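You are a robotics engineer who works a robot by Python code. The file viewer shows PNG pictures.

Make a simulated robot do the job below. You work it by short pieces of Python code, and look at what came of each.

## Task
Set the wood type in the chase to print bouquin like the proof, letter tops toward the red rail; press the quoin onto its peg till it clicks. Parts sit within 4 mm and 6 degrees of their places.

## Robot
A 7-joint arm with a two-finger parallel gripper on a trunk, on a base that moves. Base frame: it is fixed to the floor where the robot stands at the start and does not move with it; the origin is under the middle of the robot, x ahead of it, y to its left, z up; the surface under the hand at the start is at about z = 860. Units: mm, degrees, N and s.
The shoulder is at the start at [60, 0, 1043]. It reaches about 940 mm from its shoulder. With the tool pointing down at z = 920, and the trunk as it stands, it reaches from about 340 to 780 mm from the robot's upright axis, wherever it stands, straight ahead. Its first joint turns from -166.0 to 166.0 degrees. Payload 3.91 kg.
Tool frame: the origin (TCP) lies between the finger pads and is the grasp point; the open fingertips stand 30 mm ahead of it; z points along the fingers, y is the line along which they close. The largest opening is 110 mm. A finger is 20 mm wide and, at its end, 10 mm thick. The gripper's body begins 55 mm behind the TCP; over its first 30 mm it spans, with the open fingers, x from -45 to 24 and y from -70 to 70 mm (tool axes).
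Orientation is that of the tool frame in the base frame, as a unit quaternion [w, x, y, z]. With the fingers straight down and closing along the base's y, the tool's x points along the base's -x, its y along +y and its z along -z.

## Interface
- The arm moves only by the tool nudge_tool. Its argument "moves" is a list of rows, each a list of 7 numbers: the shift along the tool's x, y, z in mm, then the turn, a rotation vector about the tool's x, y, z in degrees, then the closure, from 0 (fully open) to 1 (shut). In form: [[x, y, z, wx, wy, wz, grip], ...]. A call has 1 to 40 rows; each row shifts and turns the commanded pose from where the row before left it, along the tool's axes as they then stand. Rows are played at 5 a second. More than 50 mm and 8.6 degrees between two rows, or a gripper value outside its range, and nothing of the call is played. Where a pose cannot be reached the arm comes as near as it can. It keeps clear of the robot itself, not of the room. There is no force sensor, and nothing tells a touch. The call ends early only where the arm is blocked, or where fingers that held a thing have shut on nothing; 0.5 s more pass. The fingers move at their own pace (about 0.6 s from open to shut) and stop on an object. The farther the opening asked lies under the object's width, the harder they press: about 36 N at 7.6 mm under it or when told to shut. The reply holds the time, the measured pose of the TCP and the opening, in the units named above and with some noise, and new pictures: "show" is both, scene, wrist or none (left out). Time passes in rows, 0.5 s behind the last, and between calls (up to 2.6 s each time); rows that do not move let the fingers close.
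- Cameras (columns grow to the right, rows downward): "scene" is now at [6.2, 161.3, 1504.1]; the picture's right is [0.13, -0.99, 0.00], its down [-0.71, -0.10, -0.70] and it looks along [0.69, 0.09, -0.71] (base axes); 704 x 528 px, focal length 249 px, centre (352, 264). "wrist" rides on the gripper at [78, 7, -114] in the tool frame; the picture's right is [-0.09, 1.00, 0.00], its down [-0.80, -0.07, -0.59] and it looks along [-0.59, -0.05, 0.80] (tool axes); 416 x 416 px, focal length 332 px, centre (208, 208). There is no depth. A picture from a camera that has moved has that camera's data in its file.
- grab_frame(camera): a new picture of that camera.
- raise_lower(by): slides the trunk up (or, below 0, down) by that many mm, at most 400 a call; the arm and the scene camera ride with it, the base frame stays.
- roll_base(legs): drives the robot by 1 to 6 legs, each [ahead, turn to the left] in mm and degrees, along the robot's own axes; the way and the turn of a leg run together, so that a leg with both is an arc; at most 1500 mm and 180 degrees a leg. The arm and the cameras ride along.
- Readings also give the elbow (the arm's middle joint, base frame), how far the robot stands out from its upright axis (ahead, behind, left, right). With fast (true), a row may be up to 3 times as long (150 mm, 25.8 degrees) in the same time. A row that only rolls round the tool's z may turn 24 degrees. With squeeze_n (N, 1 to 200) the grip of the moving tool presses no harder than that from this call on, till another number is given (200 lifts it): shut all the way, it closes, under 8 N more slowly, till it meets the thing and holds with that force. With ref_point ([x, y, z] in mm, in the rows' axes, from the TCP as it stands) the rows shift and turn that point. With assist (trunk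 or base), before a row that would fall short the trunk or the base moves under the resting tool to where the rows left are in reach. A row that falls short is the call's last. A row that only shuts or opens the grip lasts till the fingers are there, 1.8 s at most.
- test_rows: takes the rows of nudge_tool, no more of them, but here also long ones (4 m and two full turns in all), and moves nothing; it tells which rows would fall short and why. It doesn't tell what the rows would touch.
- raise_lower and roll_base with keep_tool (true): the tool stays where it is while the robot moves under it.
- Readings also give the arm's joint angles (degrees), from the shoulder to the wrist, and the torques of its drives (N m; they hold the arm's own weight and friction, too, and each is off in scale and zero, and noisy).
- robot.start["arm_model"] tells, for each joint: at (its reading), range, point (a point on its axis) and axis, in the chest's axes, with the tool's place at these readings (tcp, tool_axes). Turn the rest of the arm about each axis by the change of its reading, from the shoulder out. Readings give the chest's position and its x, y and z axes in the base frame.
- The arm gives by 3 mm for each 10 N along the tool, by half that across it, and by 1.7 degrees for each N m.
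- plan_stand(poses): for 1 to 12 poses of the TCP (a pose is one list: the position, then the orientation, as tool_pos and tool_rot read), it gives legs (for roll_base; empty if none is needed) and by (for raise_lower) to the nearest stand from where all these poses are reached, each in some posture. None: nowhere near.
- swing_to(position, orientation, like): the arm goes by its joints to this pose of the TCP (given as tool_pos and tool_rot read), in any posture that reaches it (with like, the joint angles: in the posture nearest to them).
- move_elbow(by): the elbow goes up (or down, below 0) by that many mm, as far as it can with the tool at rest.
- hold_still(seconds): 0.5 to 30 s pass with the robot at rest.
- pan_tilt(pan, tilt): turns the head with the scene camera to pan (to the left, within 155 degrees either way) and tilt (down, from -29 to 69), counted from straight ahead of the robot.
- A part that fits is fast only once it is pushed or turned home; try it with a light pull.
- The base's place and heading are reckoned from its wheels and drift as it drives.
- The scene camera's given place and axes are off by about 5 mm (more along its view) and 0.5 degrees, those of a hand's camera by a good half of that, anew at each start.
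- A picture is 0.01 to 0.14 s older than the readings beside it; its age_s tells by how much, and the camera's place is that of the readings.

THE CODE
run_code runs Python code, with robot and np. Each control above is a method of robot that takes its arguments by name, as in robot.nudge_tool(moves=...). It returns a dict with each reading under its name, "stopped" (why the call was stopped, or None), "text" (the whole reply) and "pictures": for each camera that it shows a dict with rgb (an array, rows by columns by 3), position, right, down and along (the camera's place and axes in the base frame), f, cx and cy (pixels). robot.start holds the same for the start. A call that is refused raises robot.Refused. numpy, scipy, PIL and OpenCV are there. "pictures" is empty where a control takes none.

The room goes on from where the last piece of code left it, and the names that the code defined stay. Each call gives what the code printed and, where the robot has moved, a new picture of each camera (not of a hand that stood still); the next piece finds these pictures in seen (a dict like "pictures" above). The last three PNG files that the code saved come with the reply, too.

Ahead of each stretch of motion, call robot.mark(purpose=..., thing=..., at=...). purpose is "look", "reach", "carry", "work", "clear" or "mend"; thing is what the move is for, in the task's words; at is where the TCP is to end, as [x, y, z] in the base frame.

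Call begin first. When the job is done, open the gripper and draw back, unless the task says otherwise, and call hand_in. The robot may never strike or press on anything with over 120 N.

Request:
begin()

```text
The code runs in /workdir/runs/start0.
time: 0.0
tool_pos: [372.7, 37.5, 1165.9]
tool_rot: [-0.001, 0.0, 1.0, -0.001]
width: 110.0
joint angles: [-14.6, -10.5, -6.6, 115.4, -1.2, 74.9, 8.4]
joint torques: [-0.23, -6.04, -0.1, -7.98, 0.03, -0.02, -0.03]
elbow: [31.1, -9.1, 1422.0]
trunk travel left (down, up): [-488.0, 122.0]
robot x, y, heading: [-1.2, -2.2, -0.0]
stands out: [419.0, 250.0, 258.0, 258.0]
chest position: [0.3, -0.2, 1042.7]
chest axes: [[1.0, 0.0, 0.0], [0.0, 1.0, -0.0001], [0.0, 0.0001, 1.0]]
head pan, tilt: [7.7, 45.5]
at 0 s; pictures: scene, wrist
```

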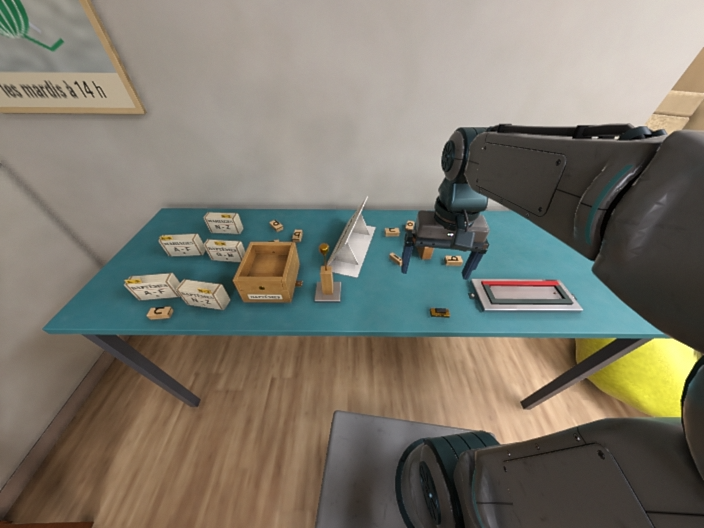

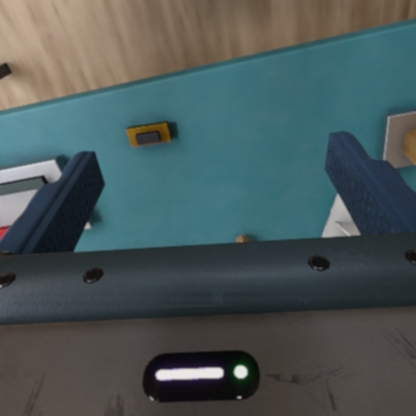

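```python
from PIL import Image
import cv2, json
S=robot.start
print(S.keys())
print(S['text'])
for k,p in S['pictures'].items():
    print(k,{a:b for a,b in p.items() if a!='rgb'})
print(S['arm_model'])
def crop(p,box,sc,name):
    im=Image.fromarray(p['rgb'] if isinstance(p,dict) else p).crop(box)
    im=im.resize((int(im.width*sc),int(im.height*sc)),Image.LANCZOS); im.save(name)
p=S['pictures']['scene']
crop(p,(340,180,620,340),5,'a.png')
crop(p,(110,180,390,340),5,'b.png')
```

```text
dict_keys(['stopped', 'text', 'time', 'tool_pos', 'tool_rot', 'width', 'joint angles', 'joint torques', 'elbow', 'trunk travel left (down, up)', 'robot x, y, heading', 'stands out', 'chest position', 'chest axes', 'head pan, tilt', 'pictures', 'arm_model'])
time: 0.0
tool_pos: [372.7, 37.5, 1165.9]
tool_rot: [-0.001, 0.0, 1.0, -0.001]
width: 110.0
joint angles: [-14.6, -10.5, -6.6, 115.4, -1.2, 74.9, 8.4]
joint torques: [-0.23, -6.04, -0.1, -7.98, 0.03, -0.02, -0.03]
elbow: [31.1, -9.1, 1422.0]
trunk travel left (down, up): [-488.0, 122.0]
robot x, y, heading: [-1.2, -2.2, -0.0]
stands out: [419.0, 250.0, 258.0, 258.0]
chest position: [0.3, -0.2, 1042.7]
chest axes: [[1.0, 0.0, 0.0], [0.0, 1.0, -0.0001], [0.0, 0.0001, 1.0]]
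head pan, tilt: [7.7, 45.5]
scene {'position': array([   6.2,  161.3, 1504.1]), 'right': array([ 1.332e-01, -9.911e-01,  1.000e-04]), 'down': array([-0.7068, -0.095 , -0.701 ]), 'along': array([ 0.6947,  0.0933, -0.7132]), 'f': 248.8, 'cx': 352.0, 'cy': 264.0, 'age_s': 0.021}
wrist {'position': array([ 297. ,   45. , 1277.4]), 'right': array([ 0.0877,  0.9961, -0.0013]), 'down': array([ 0.8007, -0.0697,  0.595 ]), 'along': array([ 0.5926, -0.0533, -0.8037]), 'f': 332.4, 'cx': 208.0, 'cy': 208.0, 'age_s': 0.047}
{'at': [-14.57, -10.45, -6.59, 115.45, -1.23, 74.94, 8.4], 'range': [[-164.0, 164.0], [-84.0, 118.0], [-147.0, 147.0], [2.0, 147.0], [-164.0, 164.0], [-115.0, 115.0], [-172.0, 172.0]], 'point': [[60.0, -0.1, -159.9], [60.0, -0.1, 0.1], [40.0, -5.3, 112.2], [30.1, -12.4, 380.6], [146.9, 4.1, 388.0], [374.3, 37.6, 326.1], [374.3, 37.7, 256.1]], 'axis': [[0.0, 0.0001, -1.0], [-0.2515, 0.9679, 0.0001], [-0.1756, -0.0457, 0.9834], [-0.1405, 0.9899, 0.0209], [0.9553, 0.1411, -0.2598], [-0.1461, 0.9893, 0.0001], [0.0, 0.0001, -1.0]], 'slides': [False, False, False, False, False, False, False], 'tcp': [374.3, 37.7, 121.1], 'tool_axes': [[-1.0, 0.0, 0.0], [0.0, 1.0, 0.0001], [0.0, 0.0001, -1.0]]}
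at 0 s; pictures: a.png, b.png
```

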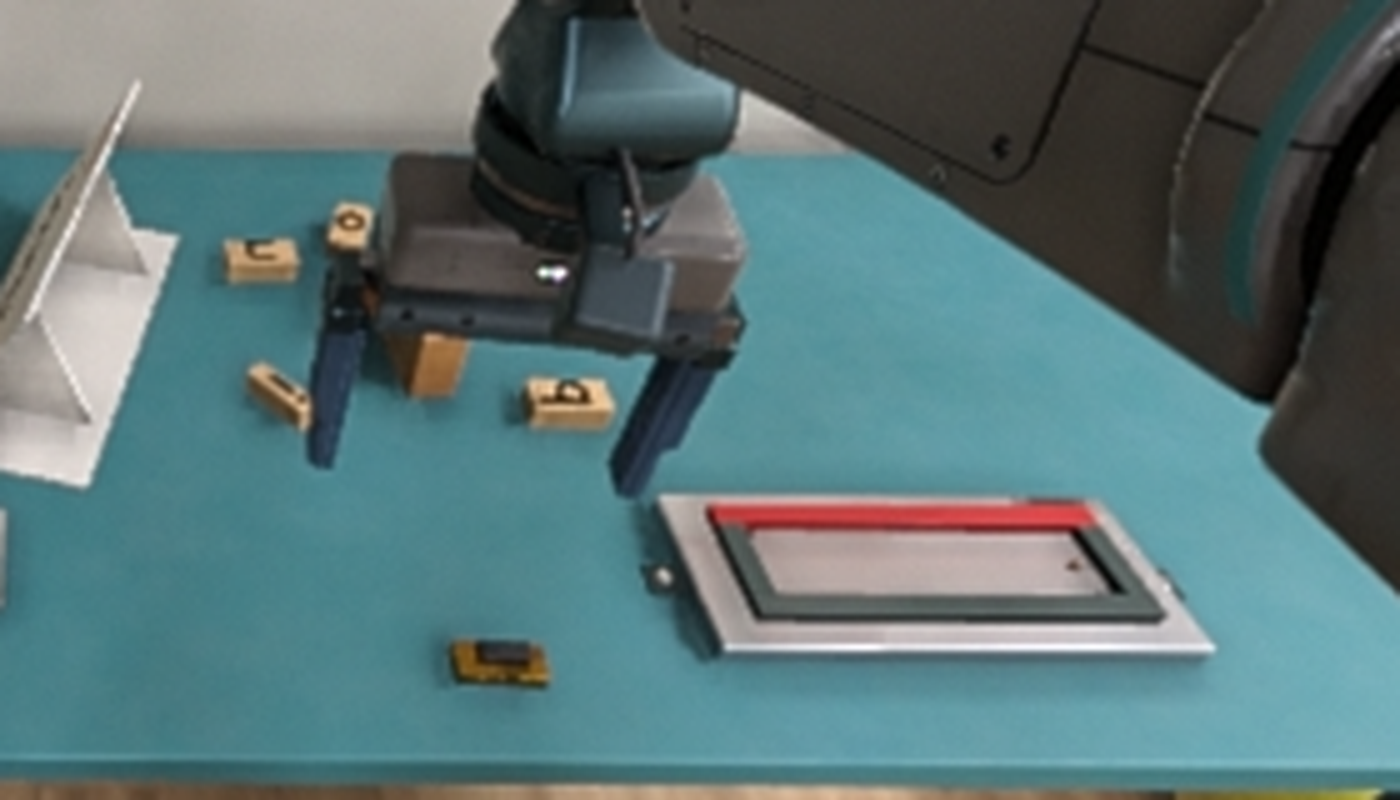

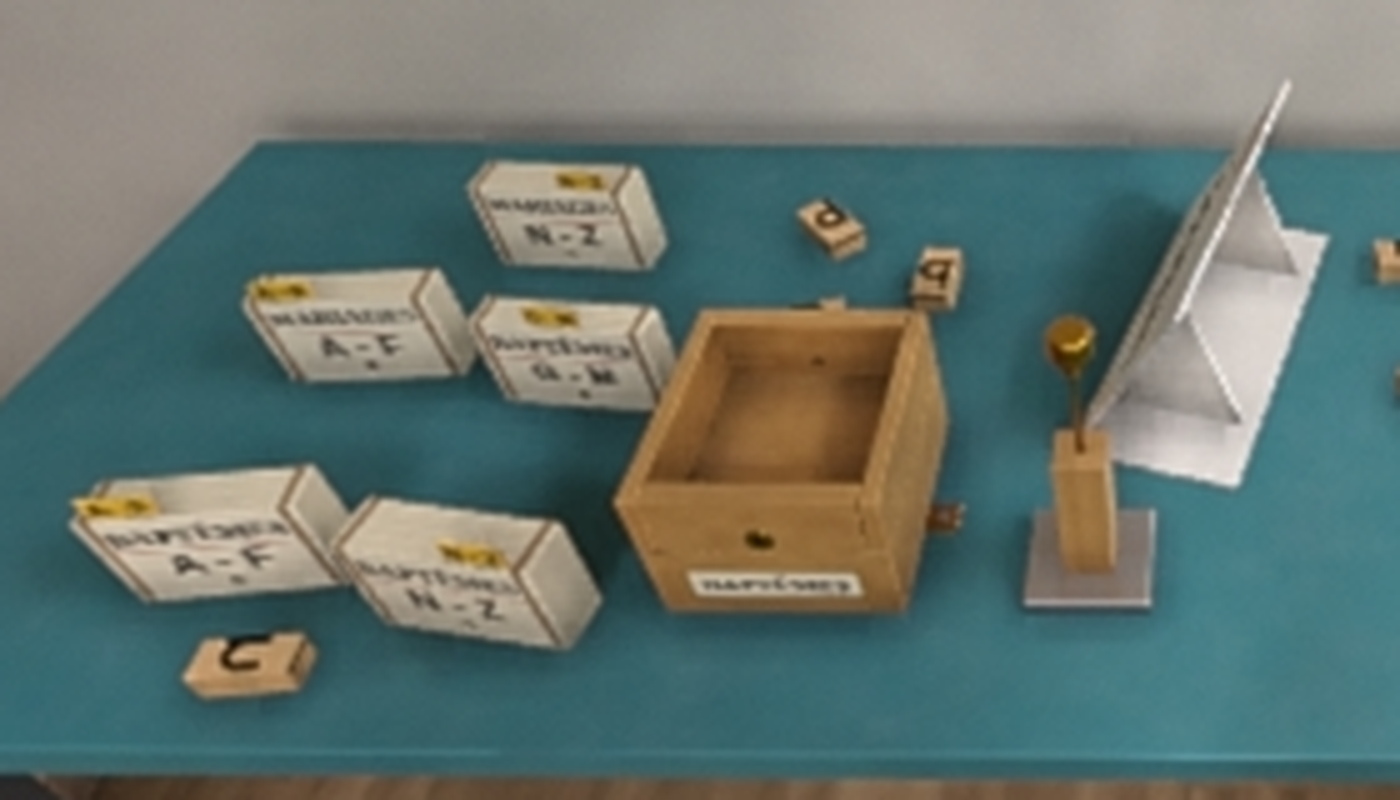

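```python
def ray(p,u,v):
    d=np.array(p['along'])+np.array(p['right'])*(u-p['cx'])/p['f']+np.array(p['down'])*(v-p['cy'])/p['f']
    return np.array(p['position'],float),d
def bp(p,u,v,z):
    o,d=ray(p,u,v); return o+d*(z-o[2])/d[2]
def proj(p,X):
    X=np.asarray(X,float)-np.array(p['position'])
    z=X@np.array(p['along'])
    return np.stack([p['cx']+p['f']*(X@np.array(p['right']))/z,p['cy']+p['f']*(X@np.array(p['down']))/z],-1)
np.set_printoptions(precision=1,suppress=True)
p=S['pictures']['scene']
A=lambda x,y:(340+x/5,180+y/5)
B=lambda x,y:(110+x/5,180+y/5)
for n,uv,z in [('u1',A(260,250),880),('o',A(350,220),880),('i',A(280,385),880),('b?',A(568,392),880),('quoin',A(500,660),870),('peg',A(1075,566),868),
 ('chase bl',A(710,508),880),('chase br',A(1090,505),880),('chase fl',A(757,615),880),('chase fr',A(1163,615),880),('tall',A(432,395),860),
 ('d',B(830,218),880),('q',B(937,270),880),('hid',B(820,305),880),('u2',B(250,655),880),('table fl',(44,329),860),('table bl',(162,208),860),('table fr',(668,333),860),('table br',(510,211),860),
 ('proof f',B(1090,420),870),('proofbase fr',B(1237,487),860),('proofbase br',B(1328,236),860),('box fl',B(668,610),860),('box fr',B(905,610),860),('stand',B(1090,560),865)]:
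    print(n,bp(p,*uv,z))
fr=[robot.grab_frame(camera='scene') for i in range(6)]
print(fr[0].keys(), fr[-1]['text'])
avg=np.mean([f['pictures']['scene']['rgb'].astype(float) for f in fr],0).astype(np.uint8)
crop(avg,(250,200,480,300),6,'a.png')
crop(S['pictures']['wrist'],(0,0,416,300),3,'b.png')
```

```text
u1 [827.7 107.7 880. ]
o [878.6  34.  880. ]
i [670.5  89.9 880. ]
b? [ 690.8 -115.5  880. ]
quoin [458.7 -44.7 870. ]
peg [ 582.4 -419.7  868. ]
chase bl [ 590.7 -191.6  880. ]
chase br [ 626.8 -440.5  880. ]
chase fl [ 505.6 -200.3  880. ]
chase fr [ 538.6 -445.6  880. ]
tall [696. -24. 860.]
d [806.7 589.7 880. ]
q [751.4 481.2 880. ]
hid [697.5 558.6 880. ]
u2 [344.5 781.3 880. ]
table fl [ 254.2 1092.   860. ]
table bl [ 878.2 1171.9  860. ]
table fr [ 480.2 -684.6  860. ]
table br [1068.5 -428.   860. ]
proof f [612.4 329.3 870. ]
proofbase fr [571.9 218.5 860. ]
proofbase br [864.2 175.4 860. ]
box fl [421.3 562.2 860. ]
box fr [441.3 414.  860. ]
stand [492.2 305.1 865. ]
dict_keys(['stopped', 'text', 'taken', 'pictures']) taken
at 0 s; pictures: a.png, b.png
```

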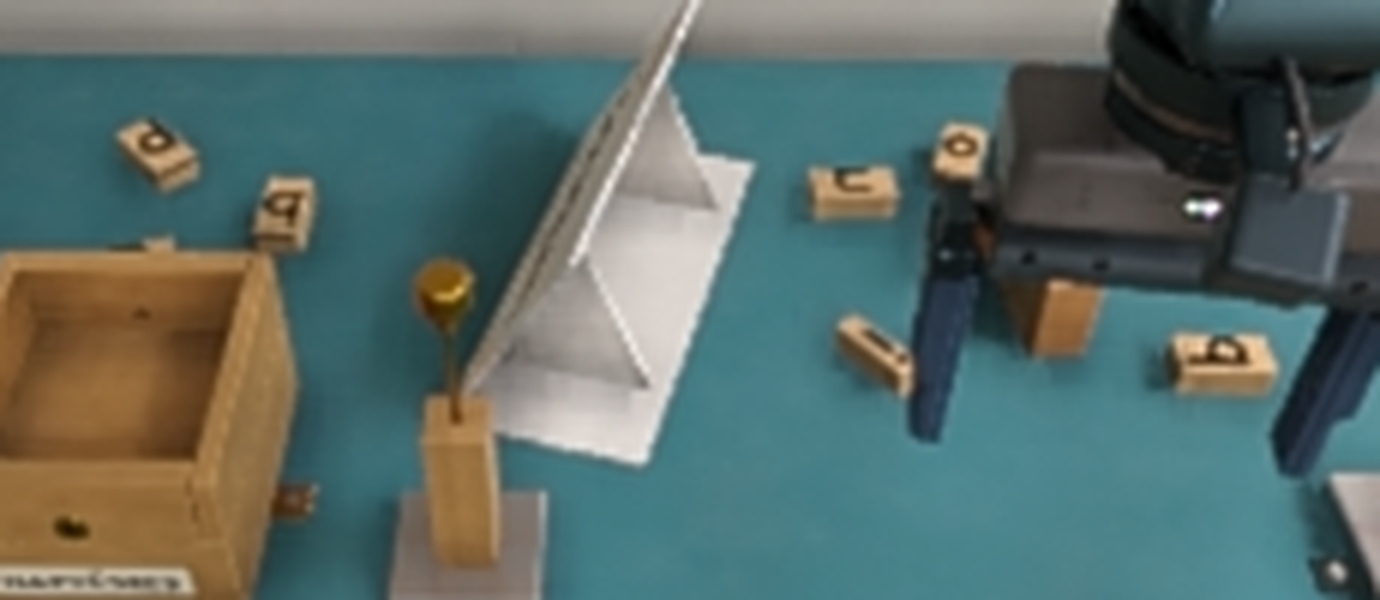

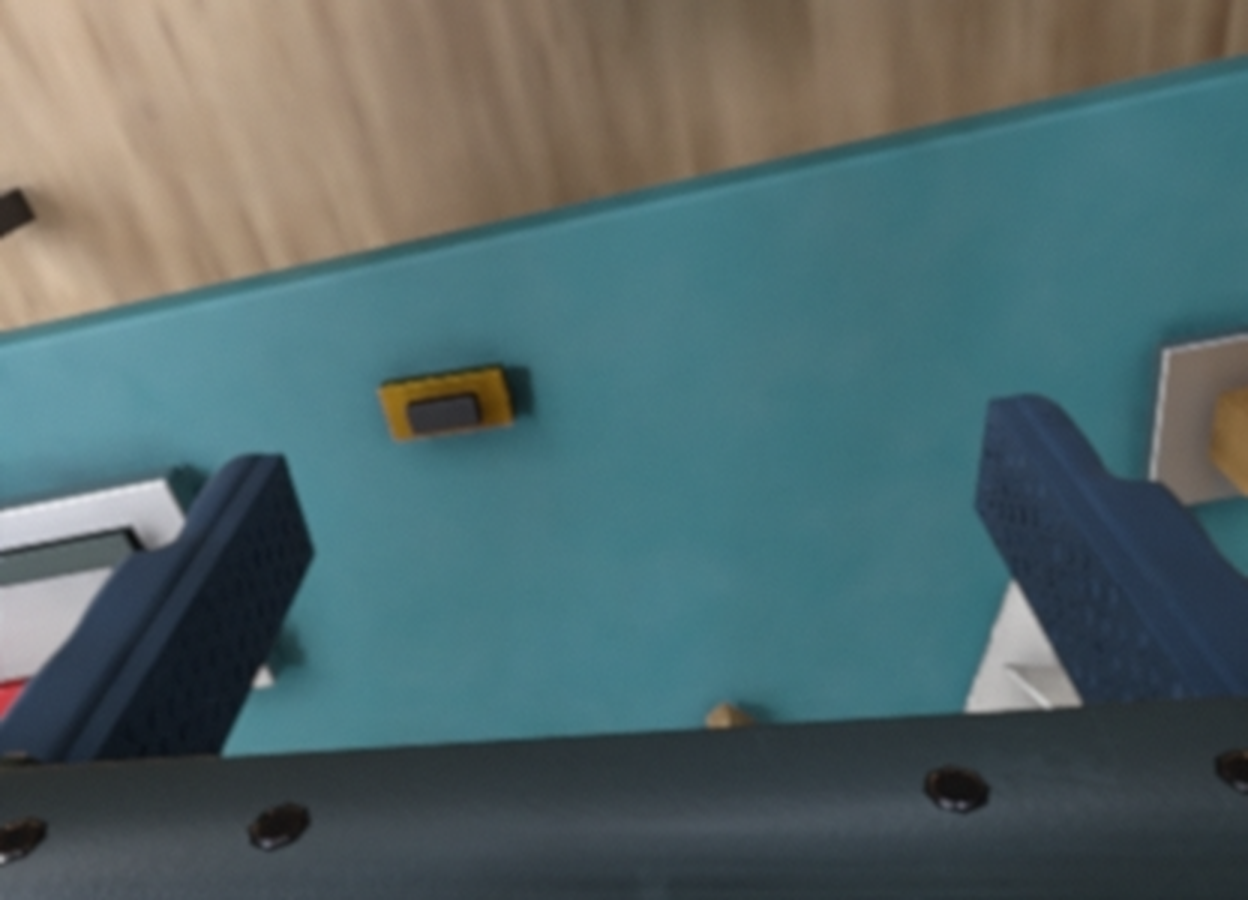

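```python
from scipy.spatial.transform import Rotation as Rot
def q2R(q): return Rot.from_quat([q[1],q[2],q[3],q[0]]).as_matrix()
def R2q(R):
    q=Rot.from_matrix(R).as_quat(); return [float(q[3]),float(q[0]),float(q[1]),float(q[2])]
R0=np.diag([-1.,1,-1])
def Rz(a): return Rot.from_euler('z',a,degrees=True).as_matrix()
def Rdown(yaw): return Rz(yaw)@R0   # camera looks toward heading=yaw
def pose(x,y,z,yaw): return [x,y,z]+R2q(Rdown(yaw))
P={'u1':pose(828,108,900,0),'o':pose(879,34,900,90),'d':pose(807,590,900,-50),'hid':pose(690,560,900,0),'u2':pose(345,781,900,20),'peg':pose(582,-420,900,-83),'quoin':pose(459,-45,900,-83),'ch':pose(550,-230,1000,-83)}
for ks in [['o'],['d'],['o','peg'],['o','d','peg'],list(P)]:
    r=robot.plan_stand(poses=[P[k] for k in ks]); print(ks,r['text'])
for x in [900,950,1000,1050,1100]:
    r=robot.plan_stand(poses=[pose(x*0.992,x*0.127,900,0)]); print(x,r['text'])
p=S['pictures']['scene']
for z in [1000,1020,1040,1060,1080]:
    print(z,bp(p,367.3,196.3,z),bp(p,347,243,z),bp(p,324,246,z))
```

```text
['o'] legs: [[225.0, 0.0]]
by: 100.0
['d'] legs: [[0.0, 45.0], [424.3, 0.0], [0.0, -45.0]]
by: -100.0
['o', 'peg'] legs: [[225.0, 0.0]]
by: 100.0
['o', 'd', 'peg'] legs: [[0.0, 21.8], [403.9, 0.0], [0.0, -21.8]]
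by: -100.0
['u1', 'o', 'd', 'hid', 'u2', 'peg', 'quoin', 'ch'] legs: [[0.0, 31.0], [437.3, 0.0], [0.0, -31.0]]
by: -100.0
900 legs: [[300.0, 0.0]]
by: -100.0
950 legs: [[0.0, 26.6], [335.4, 0.0], [0.0, -26.6]]
by: 100.0
1000 legs: [[0.0, 11.3], [382.4, 0.0], [0.0, -11.3]]
by: -100.0
1050 legs: [[450.0, 0.0], [0.0, 15.0]]
by: -100.0
1100 legs: [[450.0, 0.0], [0.0, 15.0]]
by: -100.0
1000 [ 870.   217.5 1000. ] [ 585.6  254.7 1000. ] [ 562.3  322.4 1000. ]
1020 [ 835.7  215.2 1020. ] [ 562.6  251.  1020. ] [ 540.2  316.  1020. ]
1040 [ 801.4  213.  1040. ] [ 539.6  247.3 1040. ] [ 518.2  309.6 1040. ]
1060 [ 767.2  210.8 1060. ] [ 516.6  243.6 1060. ] [ 496.1  303.2 1060. ]
1080 [ 732.9  208.5 1080. ] [ 493.6  239.9 1080. ] [ 474.1  296.8 1080. ]
at 0 s; pictures: scene, wrist
```

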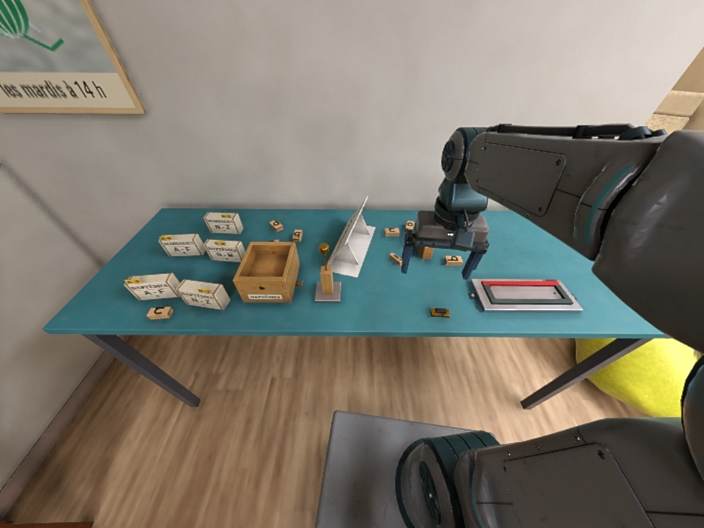

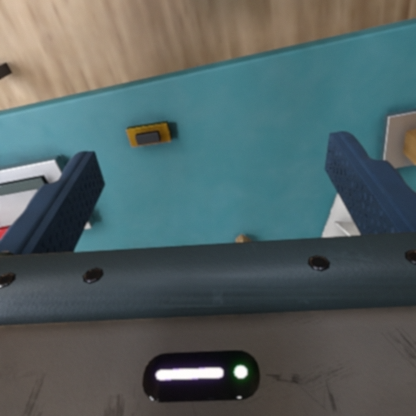

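```python
robot.mark(purpose='look',thing='room between the robot and the table',at=S['tool_pos'] if isinstance(S['tool_pos'],list) else list(map(float,S['tool_pos'])))
r=robot.pan_tilt(pan=-25,tilt=69)
print(r['text'])
p1=r['pictures']['scene']
crop(p1,(0,0,704,528),2,'a.png')
```

```text
time: 1.4
tool_pos: [372.7, 37.5, 1165.9]
tool_rot: [-0.001, 0.0, 1.0, -0.001]
width: 110.0
joint angles: [-14.6, -10.5, -6.6, 115.4, -1.2, 74.9, 8.4]
joint torques: [-0.26, -5.91, -0.15, -7.96, 0.03, -0.05, -0.02]
elbow: [31.1, -9.1, 1422.0]
trunk travel left (down, up): [-488.0, 122.0]
robot x, y, heading: [-1.2, -2.2, -0.0]
stands out: [419.0, 250.0, 258.0, 258.0]
chest position: [0.3, -0.2, 1042.7]
chest axes: [[1.0, 0.0, 0.0], [0.0, 1.0, -0.0001], [0.0, 0.0001, 1.0]]
head pan, tilt: [-25.1, 68.8]
at 1 s; pictures: scene, wrist, a.png
```

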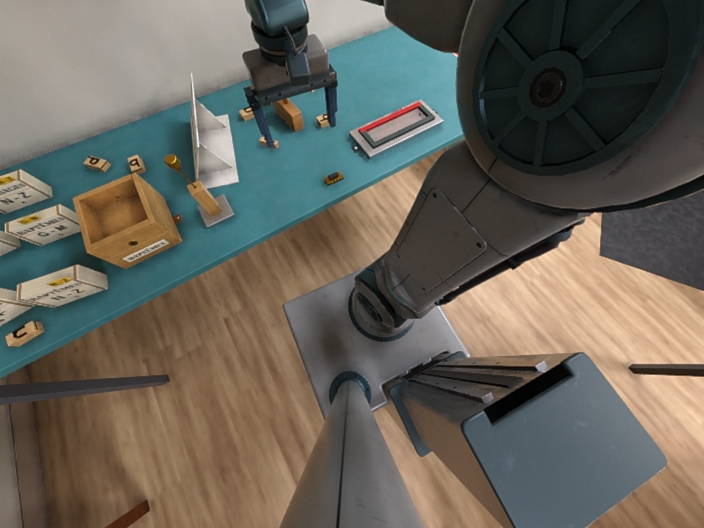

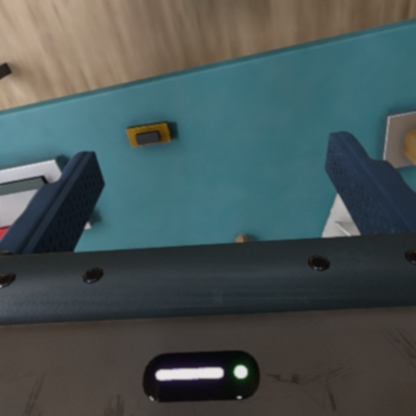

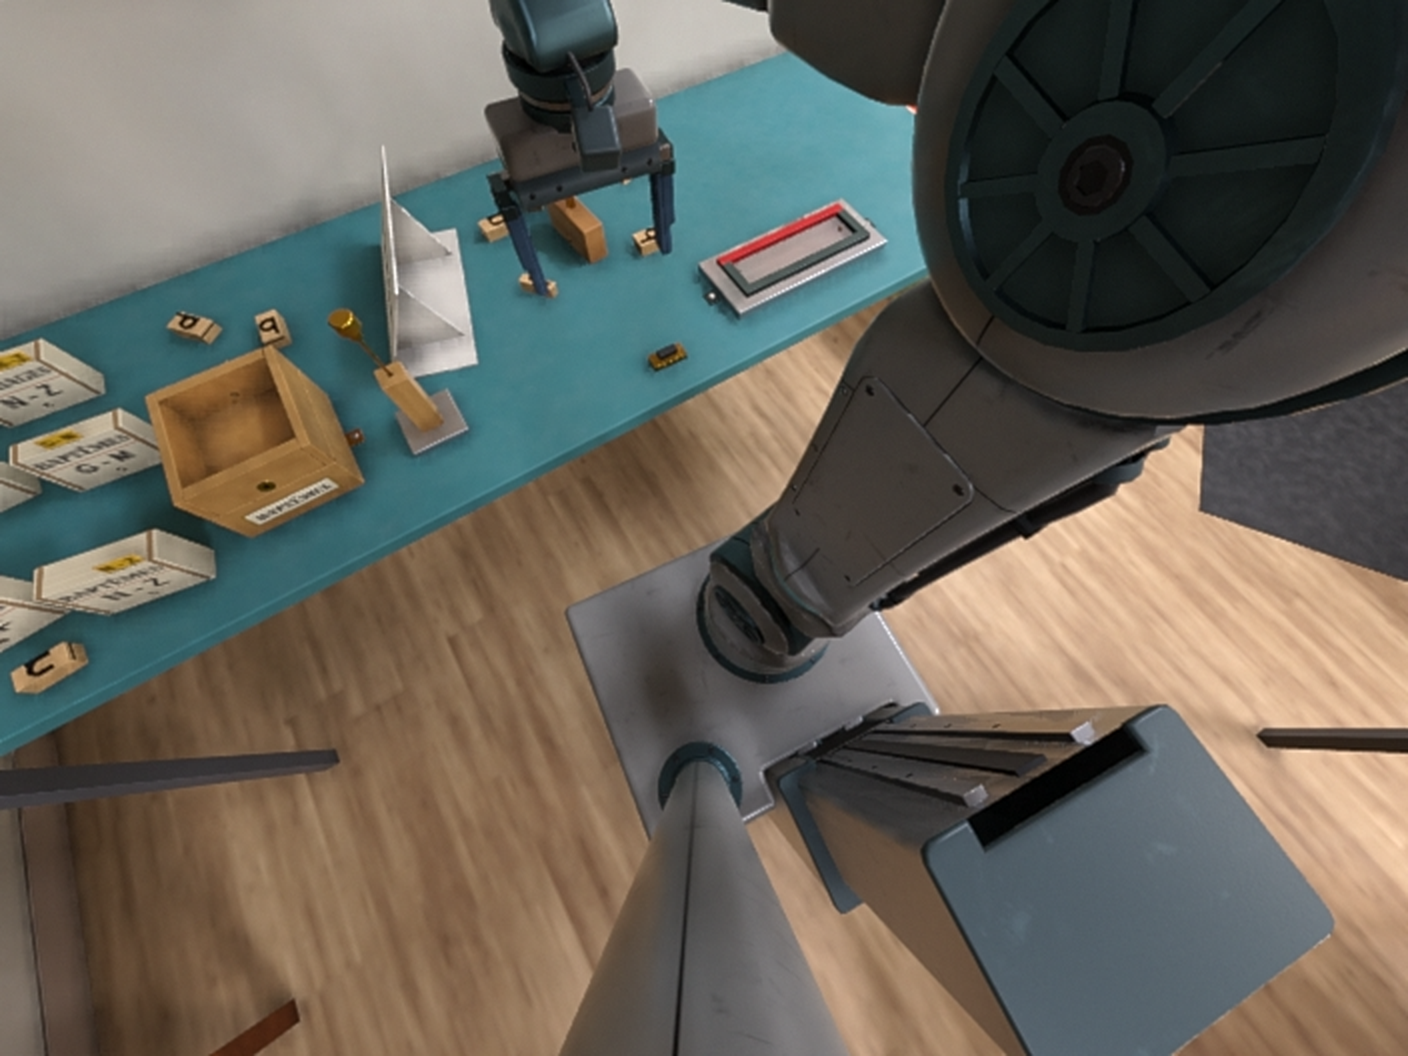

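```python
print({a:b for a,b in p1.items() if a!='rgb'})
p0=S['pictures']['scene']
def tri(obs):
    A_=np.zeros((3,3));b=np.zeros(3)
    for p,u,v in obs:
        o,d=ray(p,u,v);d=d/np.linalg.norm(d);M=np.eye(3)-np.outer(d,d);A_+=M;b+=M@o
    X=np.linalg.solve(A_,b)
    return X,[np.round(proj(p,X)-[u,v],1) for p,u,v in obs]
print(tri([(p0,333,411),(p1,283,304.5)]))
for z in [600,650,700,750,800]:
    print(z,'flange',bp(p1,382,309,z),'corner',bp(p1,283,304.5,z),'right edge',bp(p1,455,331,z),'left edge',bp(p1,322,410,z))
print('leg foot',bp(p0,195,405,0),bp(p0,525,407,0),bp(p1,168,380,0),bp(p1,630,369,0),bp(p1,148,505,0))
crop(p1,(220,60,460,200),6,'a.png')
crop(p1,(0,130,200,360),5,'b.png')
```

```text
{'position': array([ -24.8,  125.9, 1475.1]), 'right': array([-0.4, -0.9,  0. ]), 'down': array([-0.8,  0.4, -0.4]), 'along': array([ 0.3, -0.2, -0.9]), 'f': 248.8, 'cx': 352.0, 'cy': 264.0, 'age_s': 0.04}
(array([145.8, 218.2, 920.4]), [array([ 0.8, -0.6]), array([-0.4,  0.8])])
600 flange [ 83.4 -41.6 600. ] corner [246.5 269.1 600. ] right edge [ -89.2 -232.6  600. ] left edge [-114.4  269.6  600. ]
650 flange [ 77.2 -32.1 650. ] corner [231.  260.9 650. ] right edge [ -85.5 -212.1  650. ] left edge [-109.3  261.4  650. ]
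700 flange [ 71.  -22.5 700. ] corner [215.5 252.8 700. ] right edge [ -81.8 -191.6  700. ] left edge [-104.2  253.1  700. ]
750 flange [ 64.8 -12.9 750. ] corner [200.  244.6 750. ] right edge [ -78.1 -171.1  750. ] left edge [-99.1 244.9 750. ]
800 flange [ 58.7  -3.3 800. ] corner [184.5 236.4 800. ] right edge [ -74.5 -150.7  800. ] left edge [-94.  236.7 800. ]
leg foot [ 290.7 1061.8    0. ] [ 519.8 -715.3    0. ] [ 306.2 1064.9    0. ] [ -708.7 -1231.9     0. ] [-189.5 1244.2    0. ]
at 1 s; pictures: a.png, b.png
```

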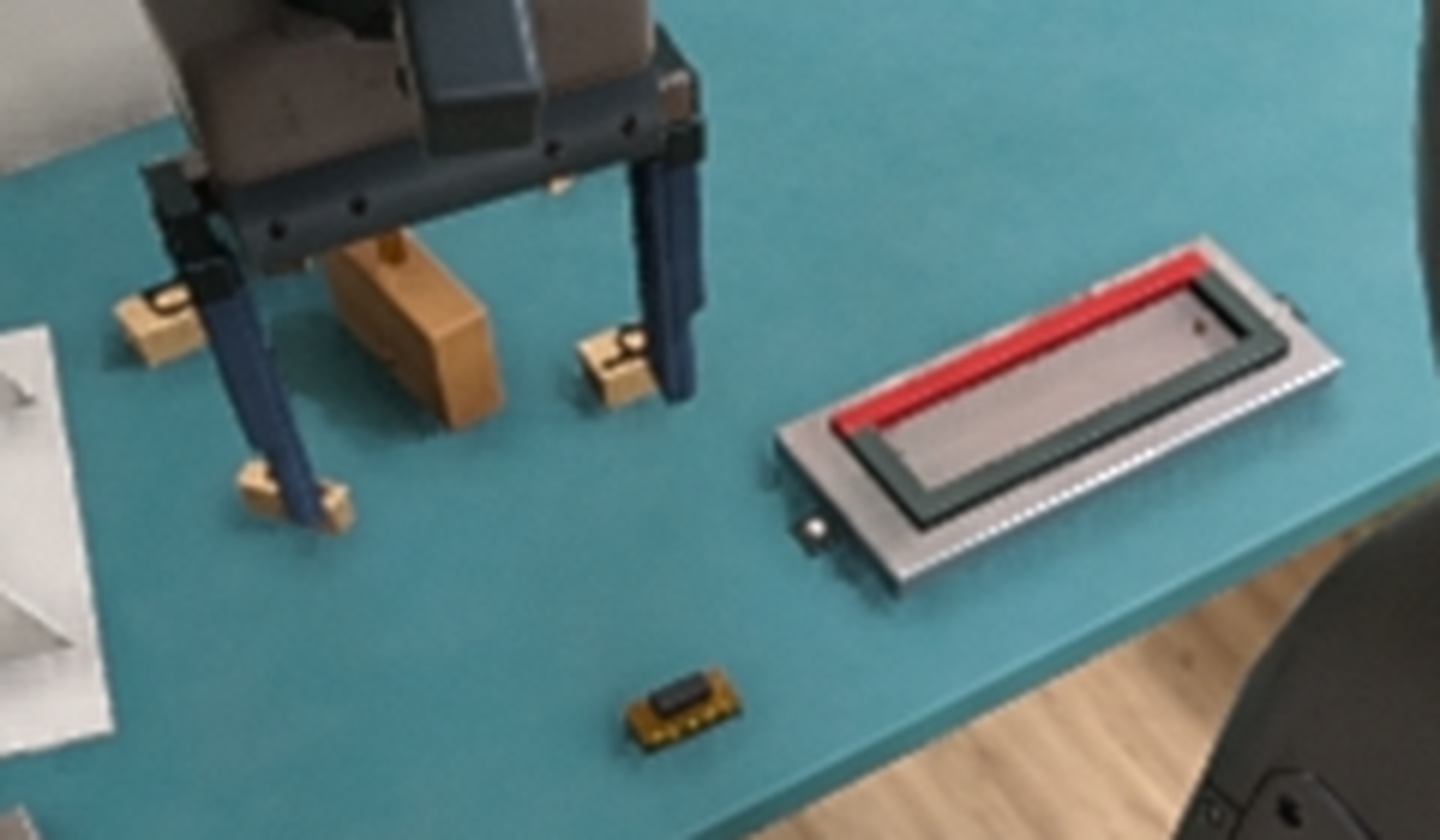

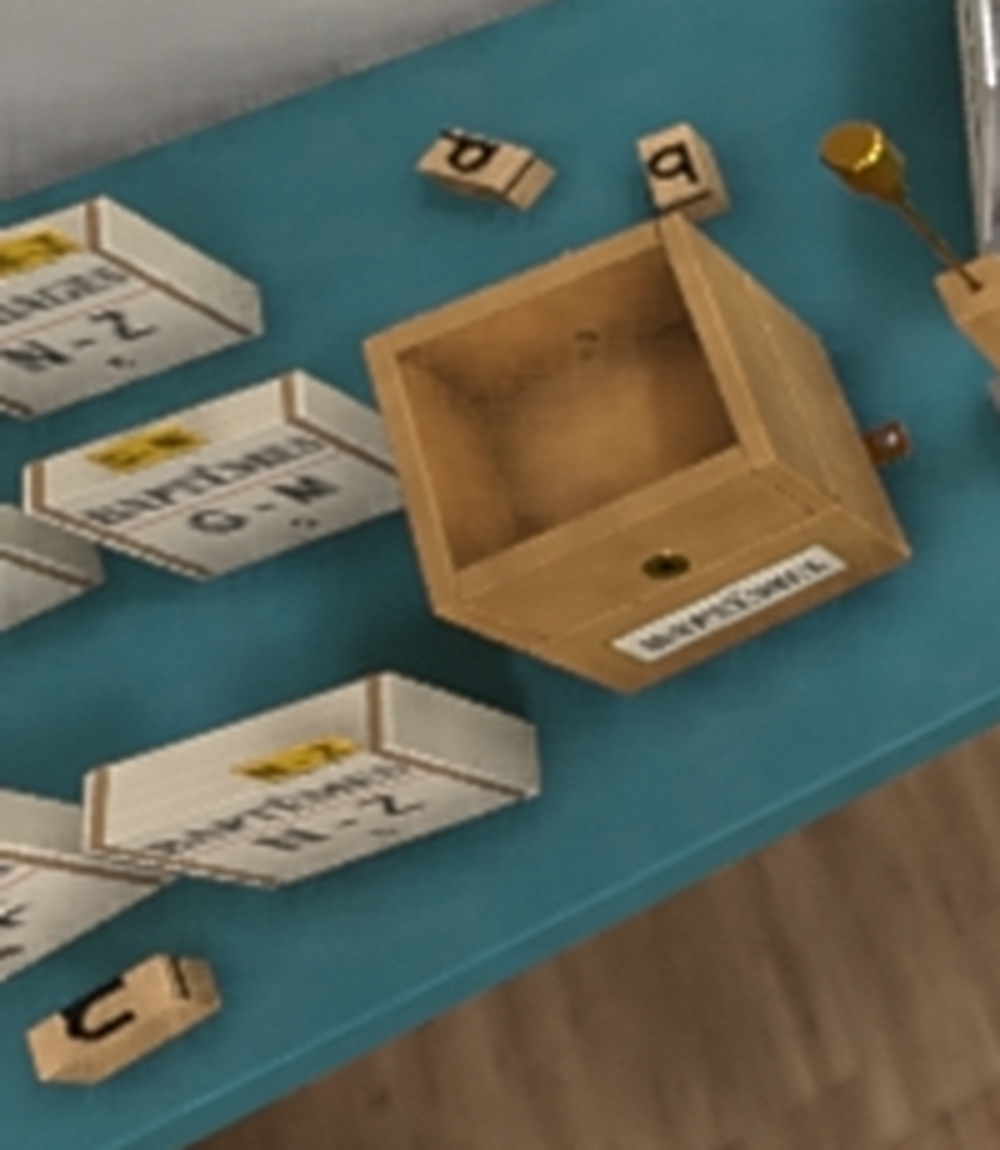

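```python
pw=S['pictures']['wrist']
TH=7.3
def T(X): X=np.asarray(X,float); return Rz(-TH)@X
print('hidden',T(bp(p1,313,91,862)))
for uv in [(2,114),(200,71),(410,24)]: print('edge wrist',T(bp(pw,*uv,860)))
for uv in [(44,329),(352,331.5),(668,333)]: print('edge p0',T(bp(p0,*uv,860)))
for uv in [(10,365),(220+700/6,60+805/6),(220+1430/6,60+460/6)]: print('edge p1',T(bp(p1,*uv,860)))
for n,uv in [('d',(472/5,130+160/5)),('q',(672/5,130+165/5)),('u2',(100/5,130+1010/5)),('peg',(220+1199/6,60+325/6))]: print(n,T(bp(p1,*uv,882)))
# reach limit straight ahead
for z in [895,960,1020,1100]:
    ok=[]
    for x in range(750,810,5):
        r=robot.test_rows(moves=[[-(x-372.7),-37.5,1165.9-z,0,0,0,0]])
        ok.append((x,r['text'][:60]))
    print(z,[o[0] for o in ok if o[1]==ok[0][1]],ok[0][1])
print(r)
```

```text
hidden [ 834.3 -239.6  862. ]
edge wrist [ 397.7 -287.6  860. ]
edge wrist [400.7 -25.4 860. ]
edge wrist [401.9 213.1 860. ]
edge p0 [ 390.9 1050.9  860. ]
edge p0 [388.4 161.4 860. ]
edge p0 [ 389.3 -740.1  860. ]
edge p1 [402.7 794.8 860. ]
edge p1 [405.2 -80.5 860. ]
edge p1 [ 385.7 -538.7  860. ]
d [885.5 487.9 882. ]
q [816.5 386.3 882. ]
u2 [454.1 743.3 882. ]
peg [ 516.8 -473.2  882. ]
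895 [750, 755, 760, 765, 770, 775, 780, 785, 790] every row is in reach
960 [750, 755, 760, 765, 770, 775, 780, 785] every row is in reach
1020 [750, 755, 760, 765, 770] every row is in reach
1100 [750, 755, 760, 765, 770, 775, 780, 785, 790, 795, 800, 805] would fall short: row 1 (row 1: the arm is stretched; short 
{'stopped': None, 'text': 'would fall short: row 1 (row 1: the arm is stretched; short by 64.0 mm and 0.0 degrees; no clear posture reaches the last pose from here; it does with the base 200.0 mm ahead and 0.0 to the left; with assist the robot looks for a place from which the rows are in reach)', 'would fall short': 'row 1 (row 1: the arm is stretched; short by 64.0 mm and 0.0 degrees; no clear posture reaches the last pose from here; it does with the base 200.0 mm ahead and 0.0 to the left; with assist the robot looks for a place from which the rows are in reach)', 'pictures': {}}
at 1 s; pictures: scene, wrist
```

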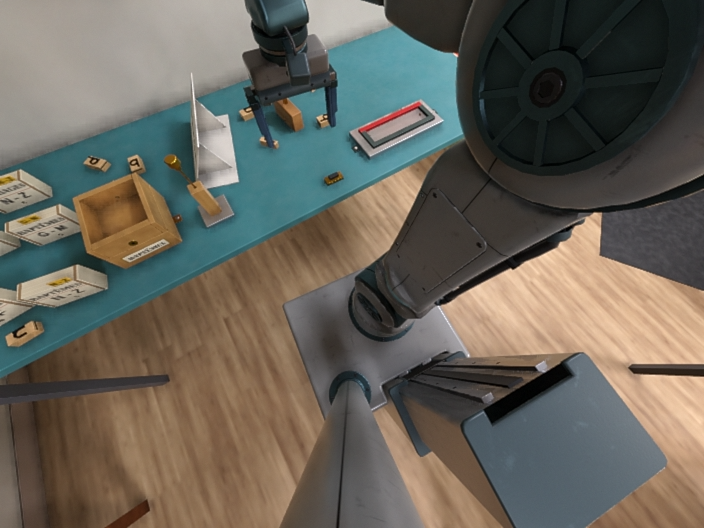

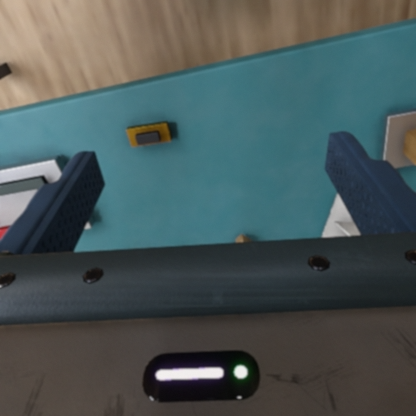

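```python
end=Rz(TH)@np.array([175+374,148+40,1266.])
robot.mark(purpose='reach',thing='wood type',at=[float(v) for v in end])
r=robot.pan_tilt(pan=0,tilt=55)
r=robot.raise_lower(by=100); print(r['text'])
legs=[[60*np.radians(72.3),72.3],[76.8,0],[80*np.radians(65),-65],[10,0]]
r=robot.roll_base(legs=[[float(a),float(b)] for a,b in legs]); print(r['text'])
p2=r['pictures']['scene']
crop(p2,(0,100,704,420),2,'a.png')
```

```text
time: 4.5
tool_pos: [374.8, 38.1, 1263.2]
tool_rot: [-0.001, 0.0, 1.0, -0.001]
width: 110.0
joint angles: [-14.8, -10.4, -6.7, 115.6, -1.3, 74.8, 8.5]
joint torques: [0.0, -6.39, 0.02, -8.26, 0.0, 0.04, -0.03]
elbow: [29.4, -12.6, 1524.7]
trunk travel left (down, up): [-588.0, 22.0]
robot x, y, heading: [-1.2, -2.2, -0.0]
stands out: [419.0, 250.0, 258.0, 258.0]
chest position: [-0.1, 0.1, 1143.6]
chest axes: [[1.0, 0.0, 0.0], [0.0, 1.0, -0.0001], [0.0, 0.0001, 1.0]]
head pan, tilt: [0.0, 54.9]
time: 12.0
tool_pos: [520.2, 269.2, 1264.1]
tool_rot: [0.001, -0.079, 0.997, -0.001]
width: 110.0
joint angles: [-14.7, -10.4, -6.8, 115.5, -1.3, 74.9, 8.3]
joint torques: [-0.19, -5.97, -0.12, -7.97, 0.01, -0.01, -0.03]
elbow: [187.8, 164.8, 1525.4]
trunk travel left (down, up): [-589.0, 21.0]
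robot x, y, heading: [159.1, 174.7, 9.0]
stands out: [420.0, 252.0, 258.0, 258.0]
chest position: [156.8, 172.6, 1143.0]
chest axes: [[0.9873, 0.1586, -0.0005], [-0.1586, 0.9873, -0.0001], [0.0004, 0.0001, 1.0]]
head pan, tilt: [0.0, 54.9]
at 12 s; pictures: scene, wrist, a.png
```

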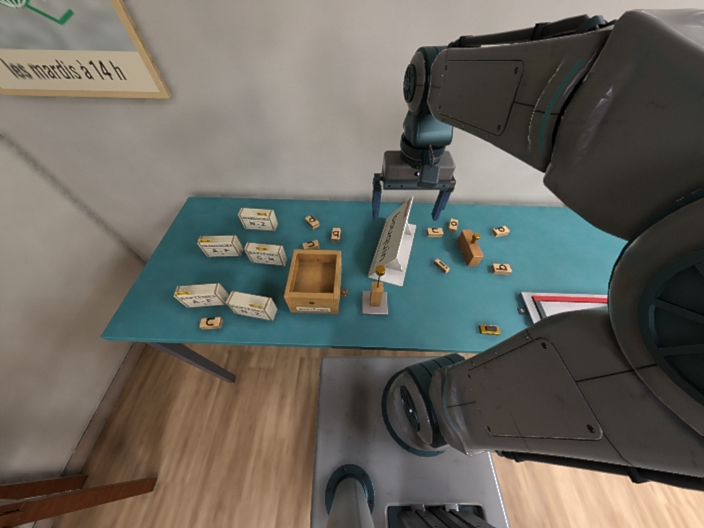

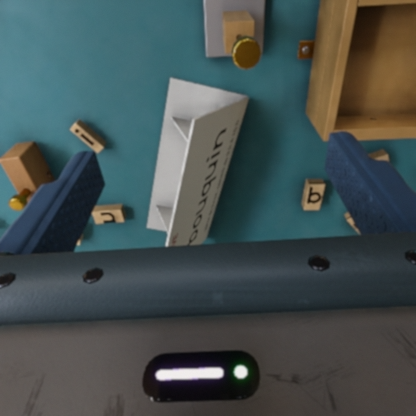

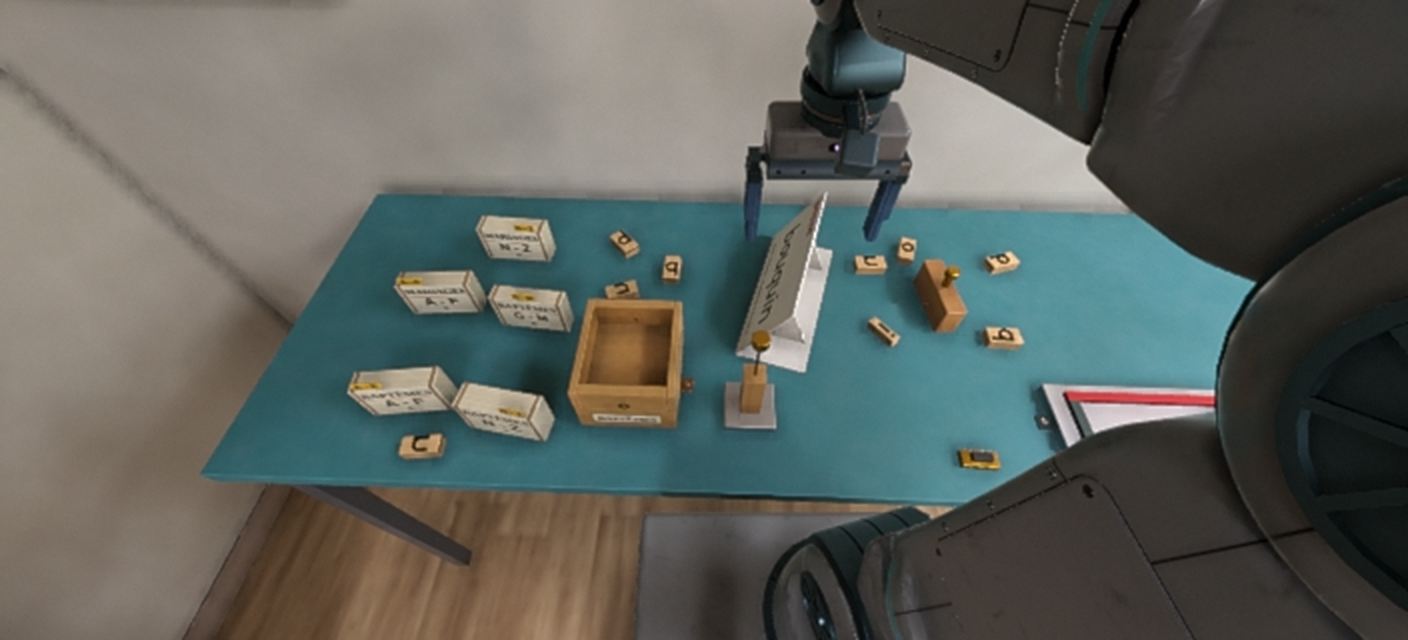

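```python
state=r
def grab(cam,n=6):
    fr=[robot.grab_frame(camera=cam)['pictures'][cam] for i in range(n)]
    p=dict(fr[-1]); p['rgb']=np.clip(np.mean([f['rgb'].astype(float) for f in fr],0)+0.5,0,255).astype(np.uint8)
    for k in ['position','right','down','along']: p[k]=np.mean([f[k] for f in fr],0)
    return p
s2=grab('scene'); w2=grab('wrist')
crop(s2,(280,190,530,290),6,'a.png')
crop(w2,(0,0,416,270),3.6,'b.png')
# ortho view in table frame
def ortho(p,z,x0,x1,y0,y1,res,name=None,th=None):
    th=TH if th is None else th
    xs=np.arange(x1,x0,-res); ys=np.arange(y1,y0,-res)
    X,Y=np.meshgrid(xs,ys,indexing='ij')
    Pn=np.stack([X,Y,np.full_like(X,z,dtype=float)],-1)@Rz(th).T
    uv=proj(p,Pn).astype(np.float32)-0.5
    im=cv2.remap(p['rgb'],uv[...,0],uv[...,1],cv2.INTER_CUBIC)
    if name: Image.fromarray(im).save(name)
    return im
_=ortho(s2,882,380,1000,-400,850,0.8,'c.png')
```

```text
at 12 s; pictures: a.png, b.png, c.png
```

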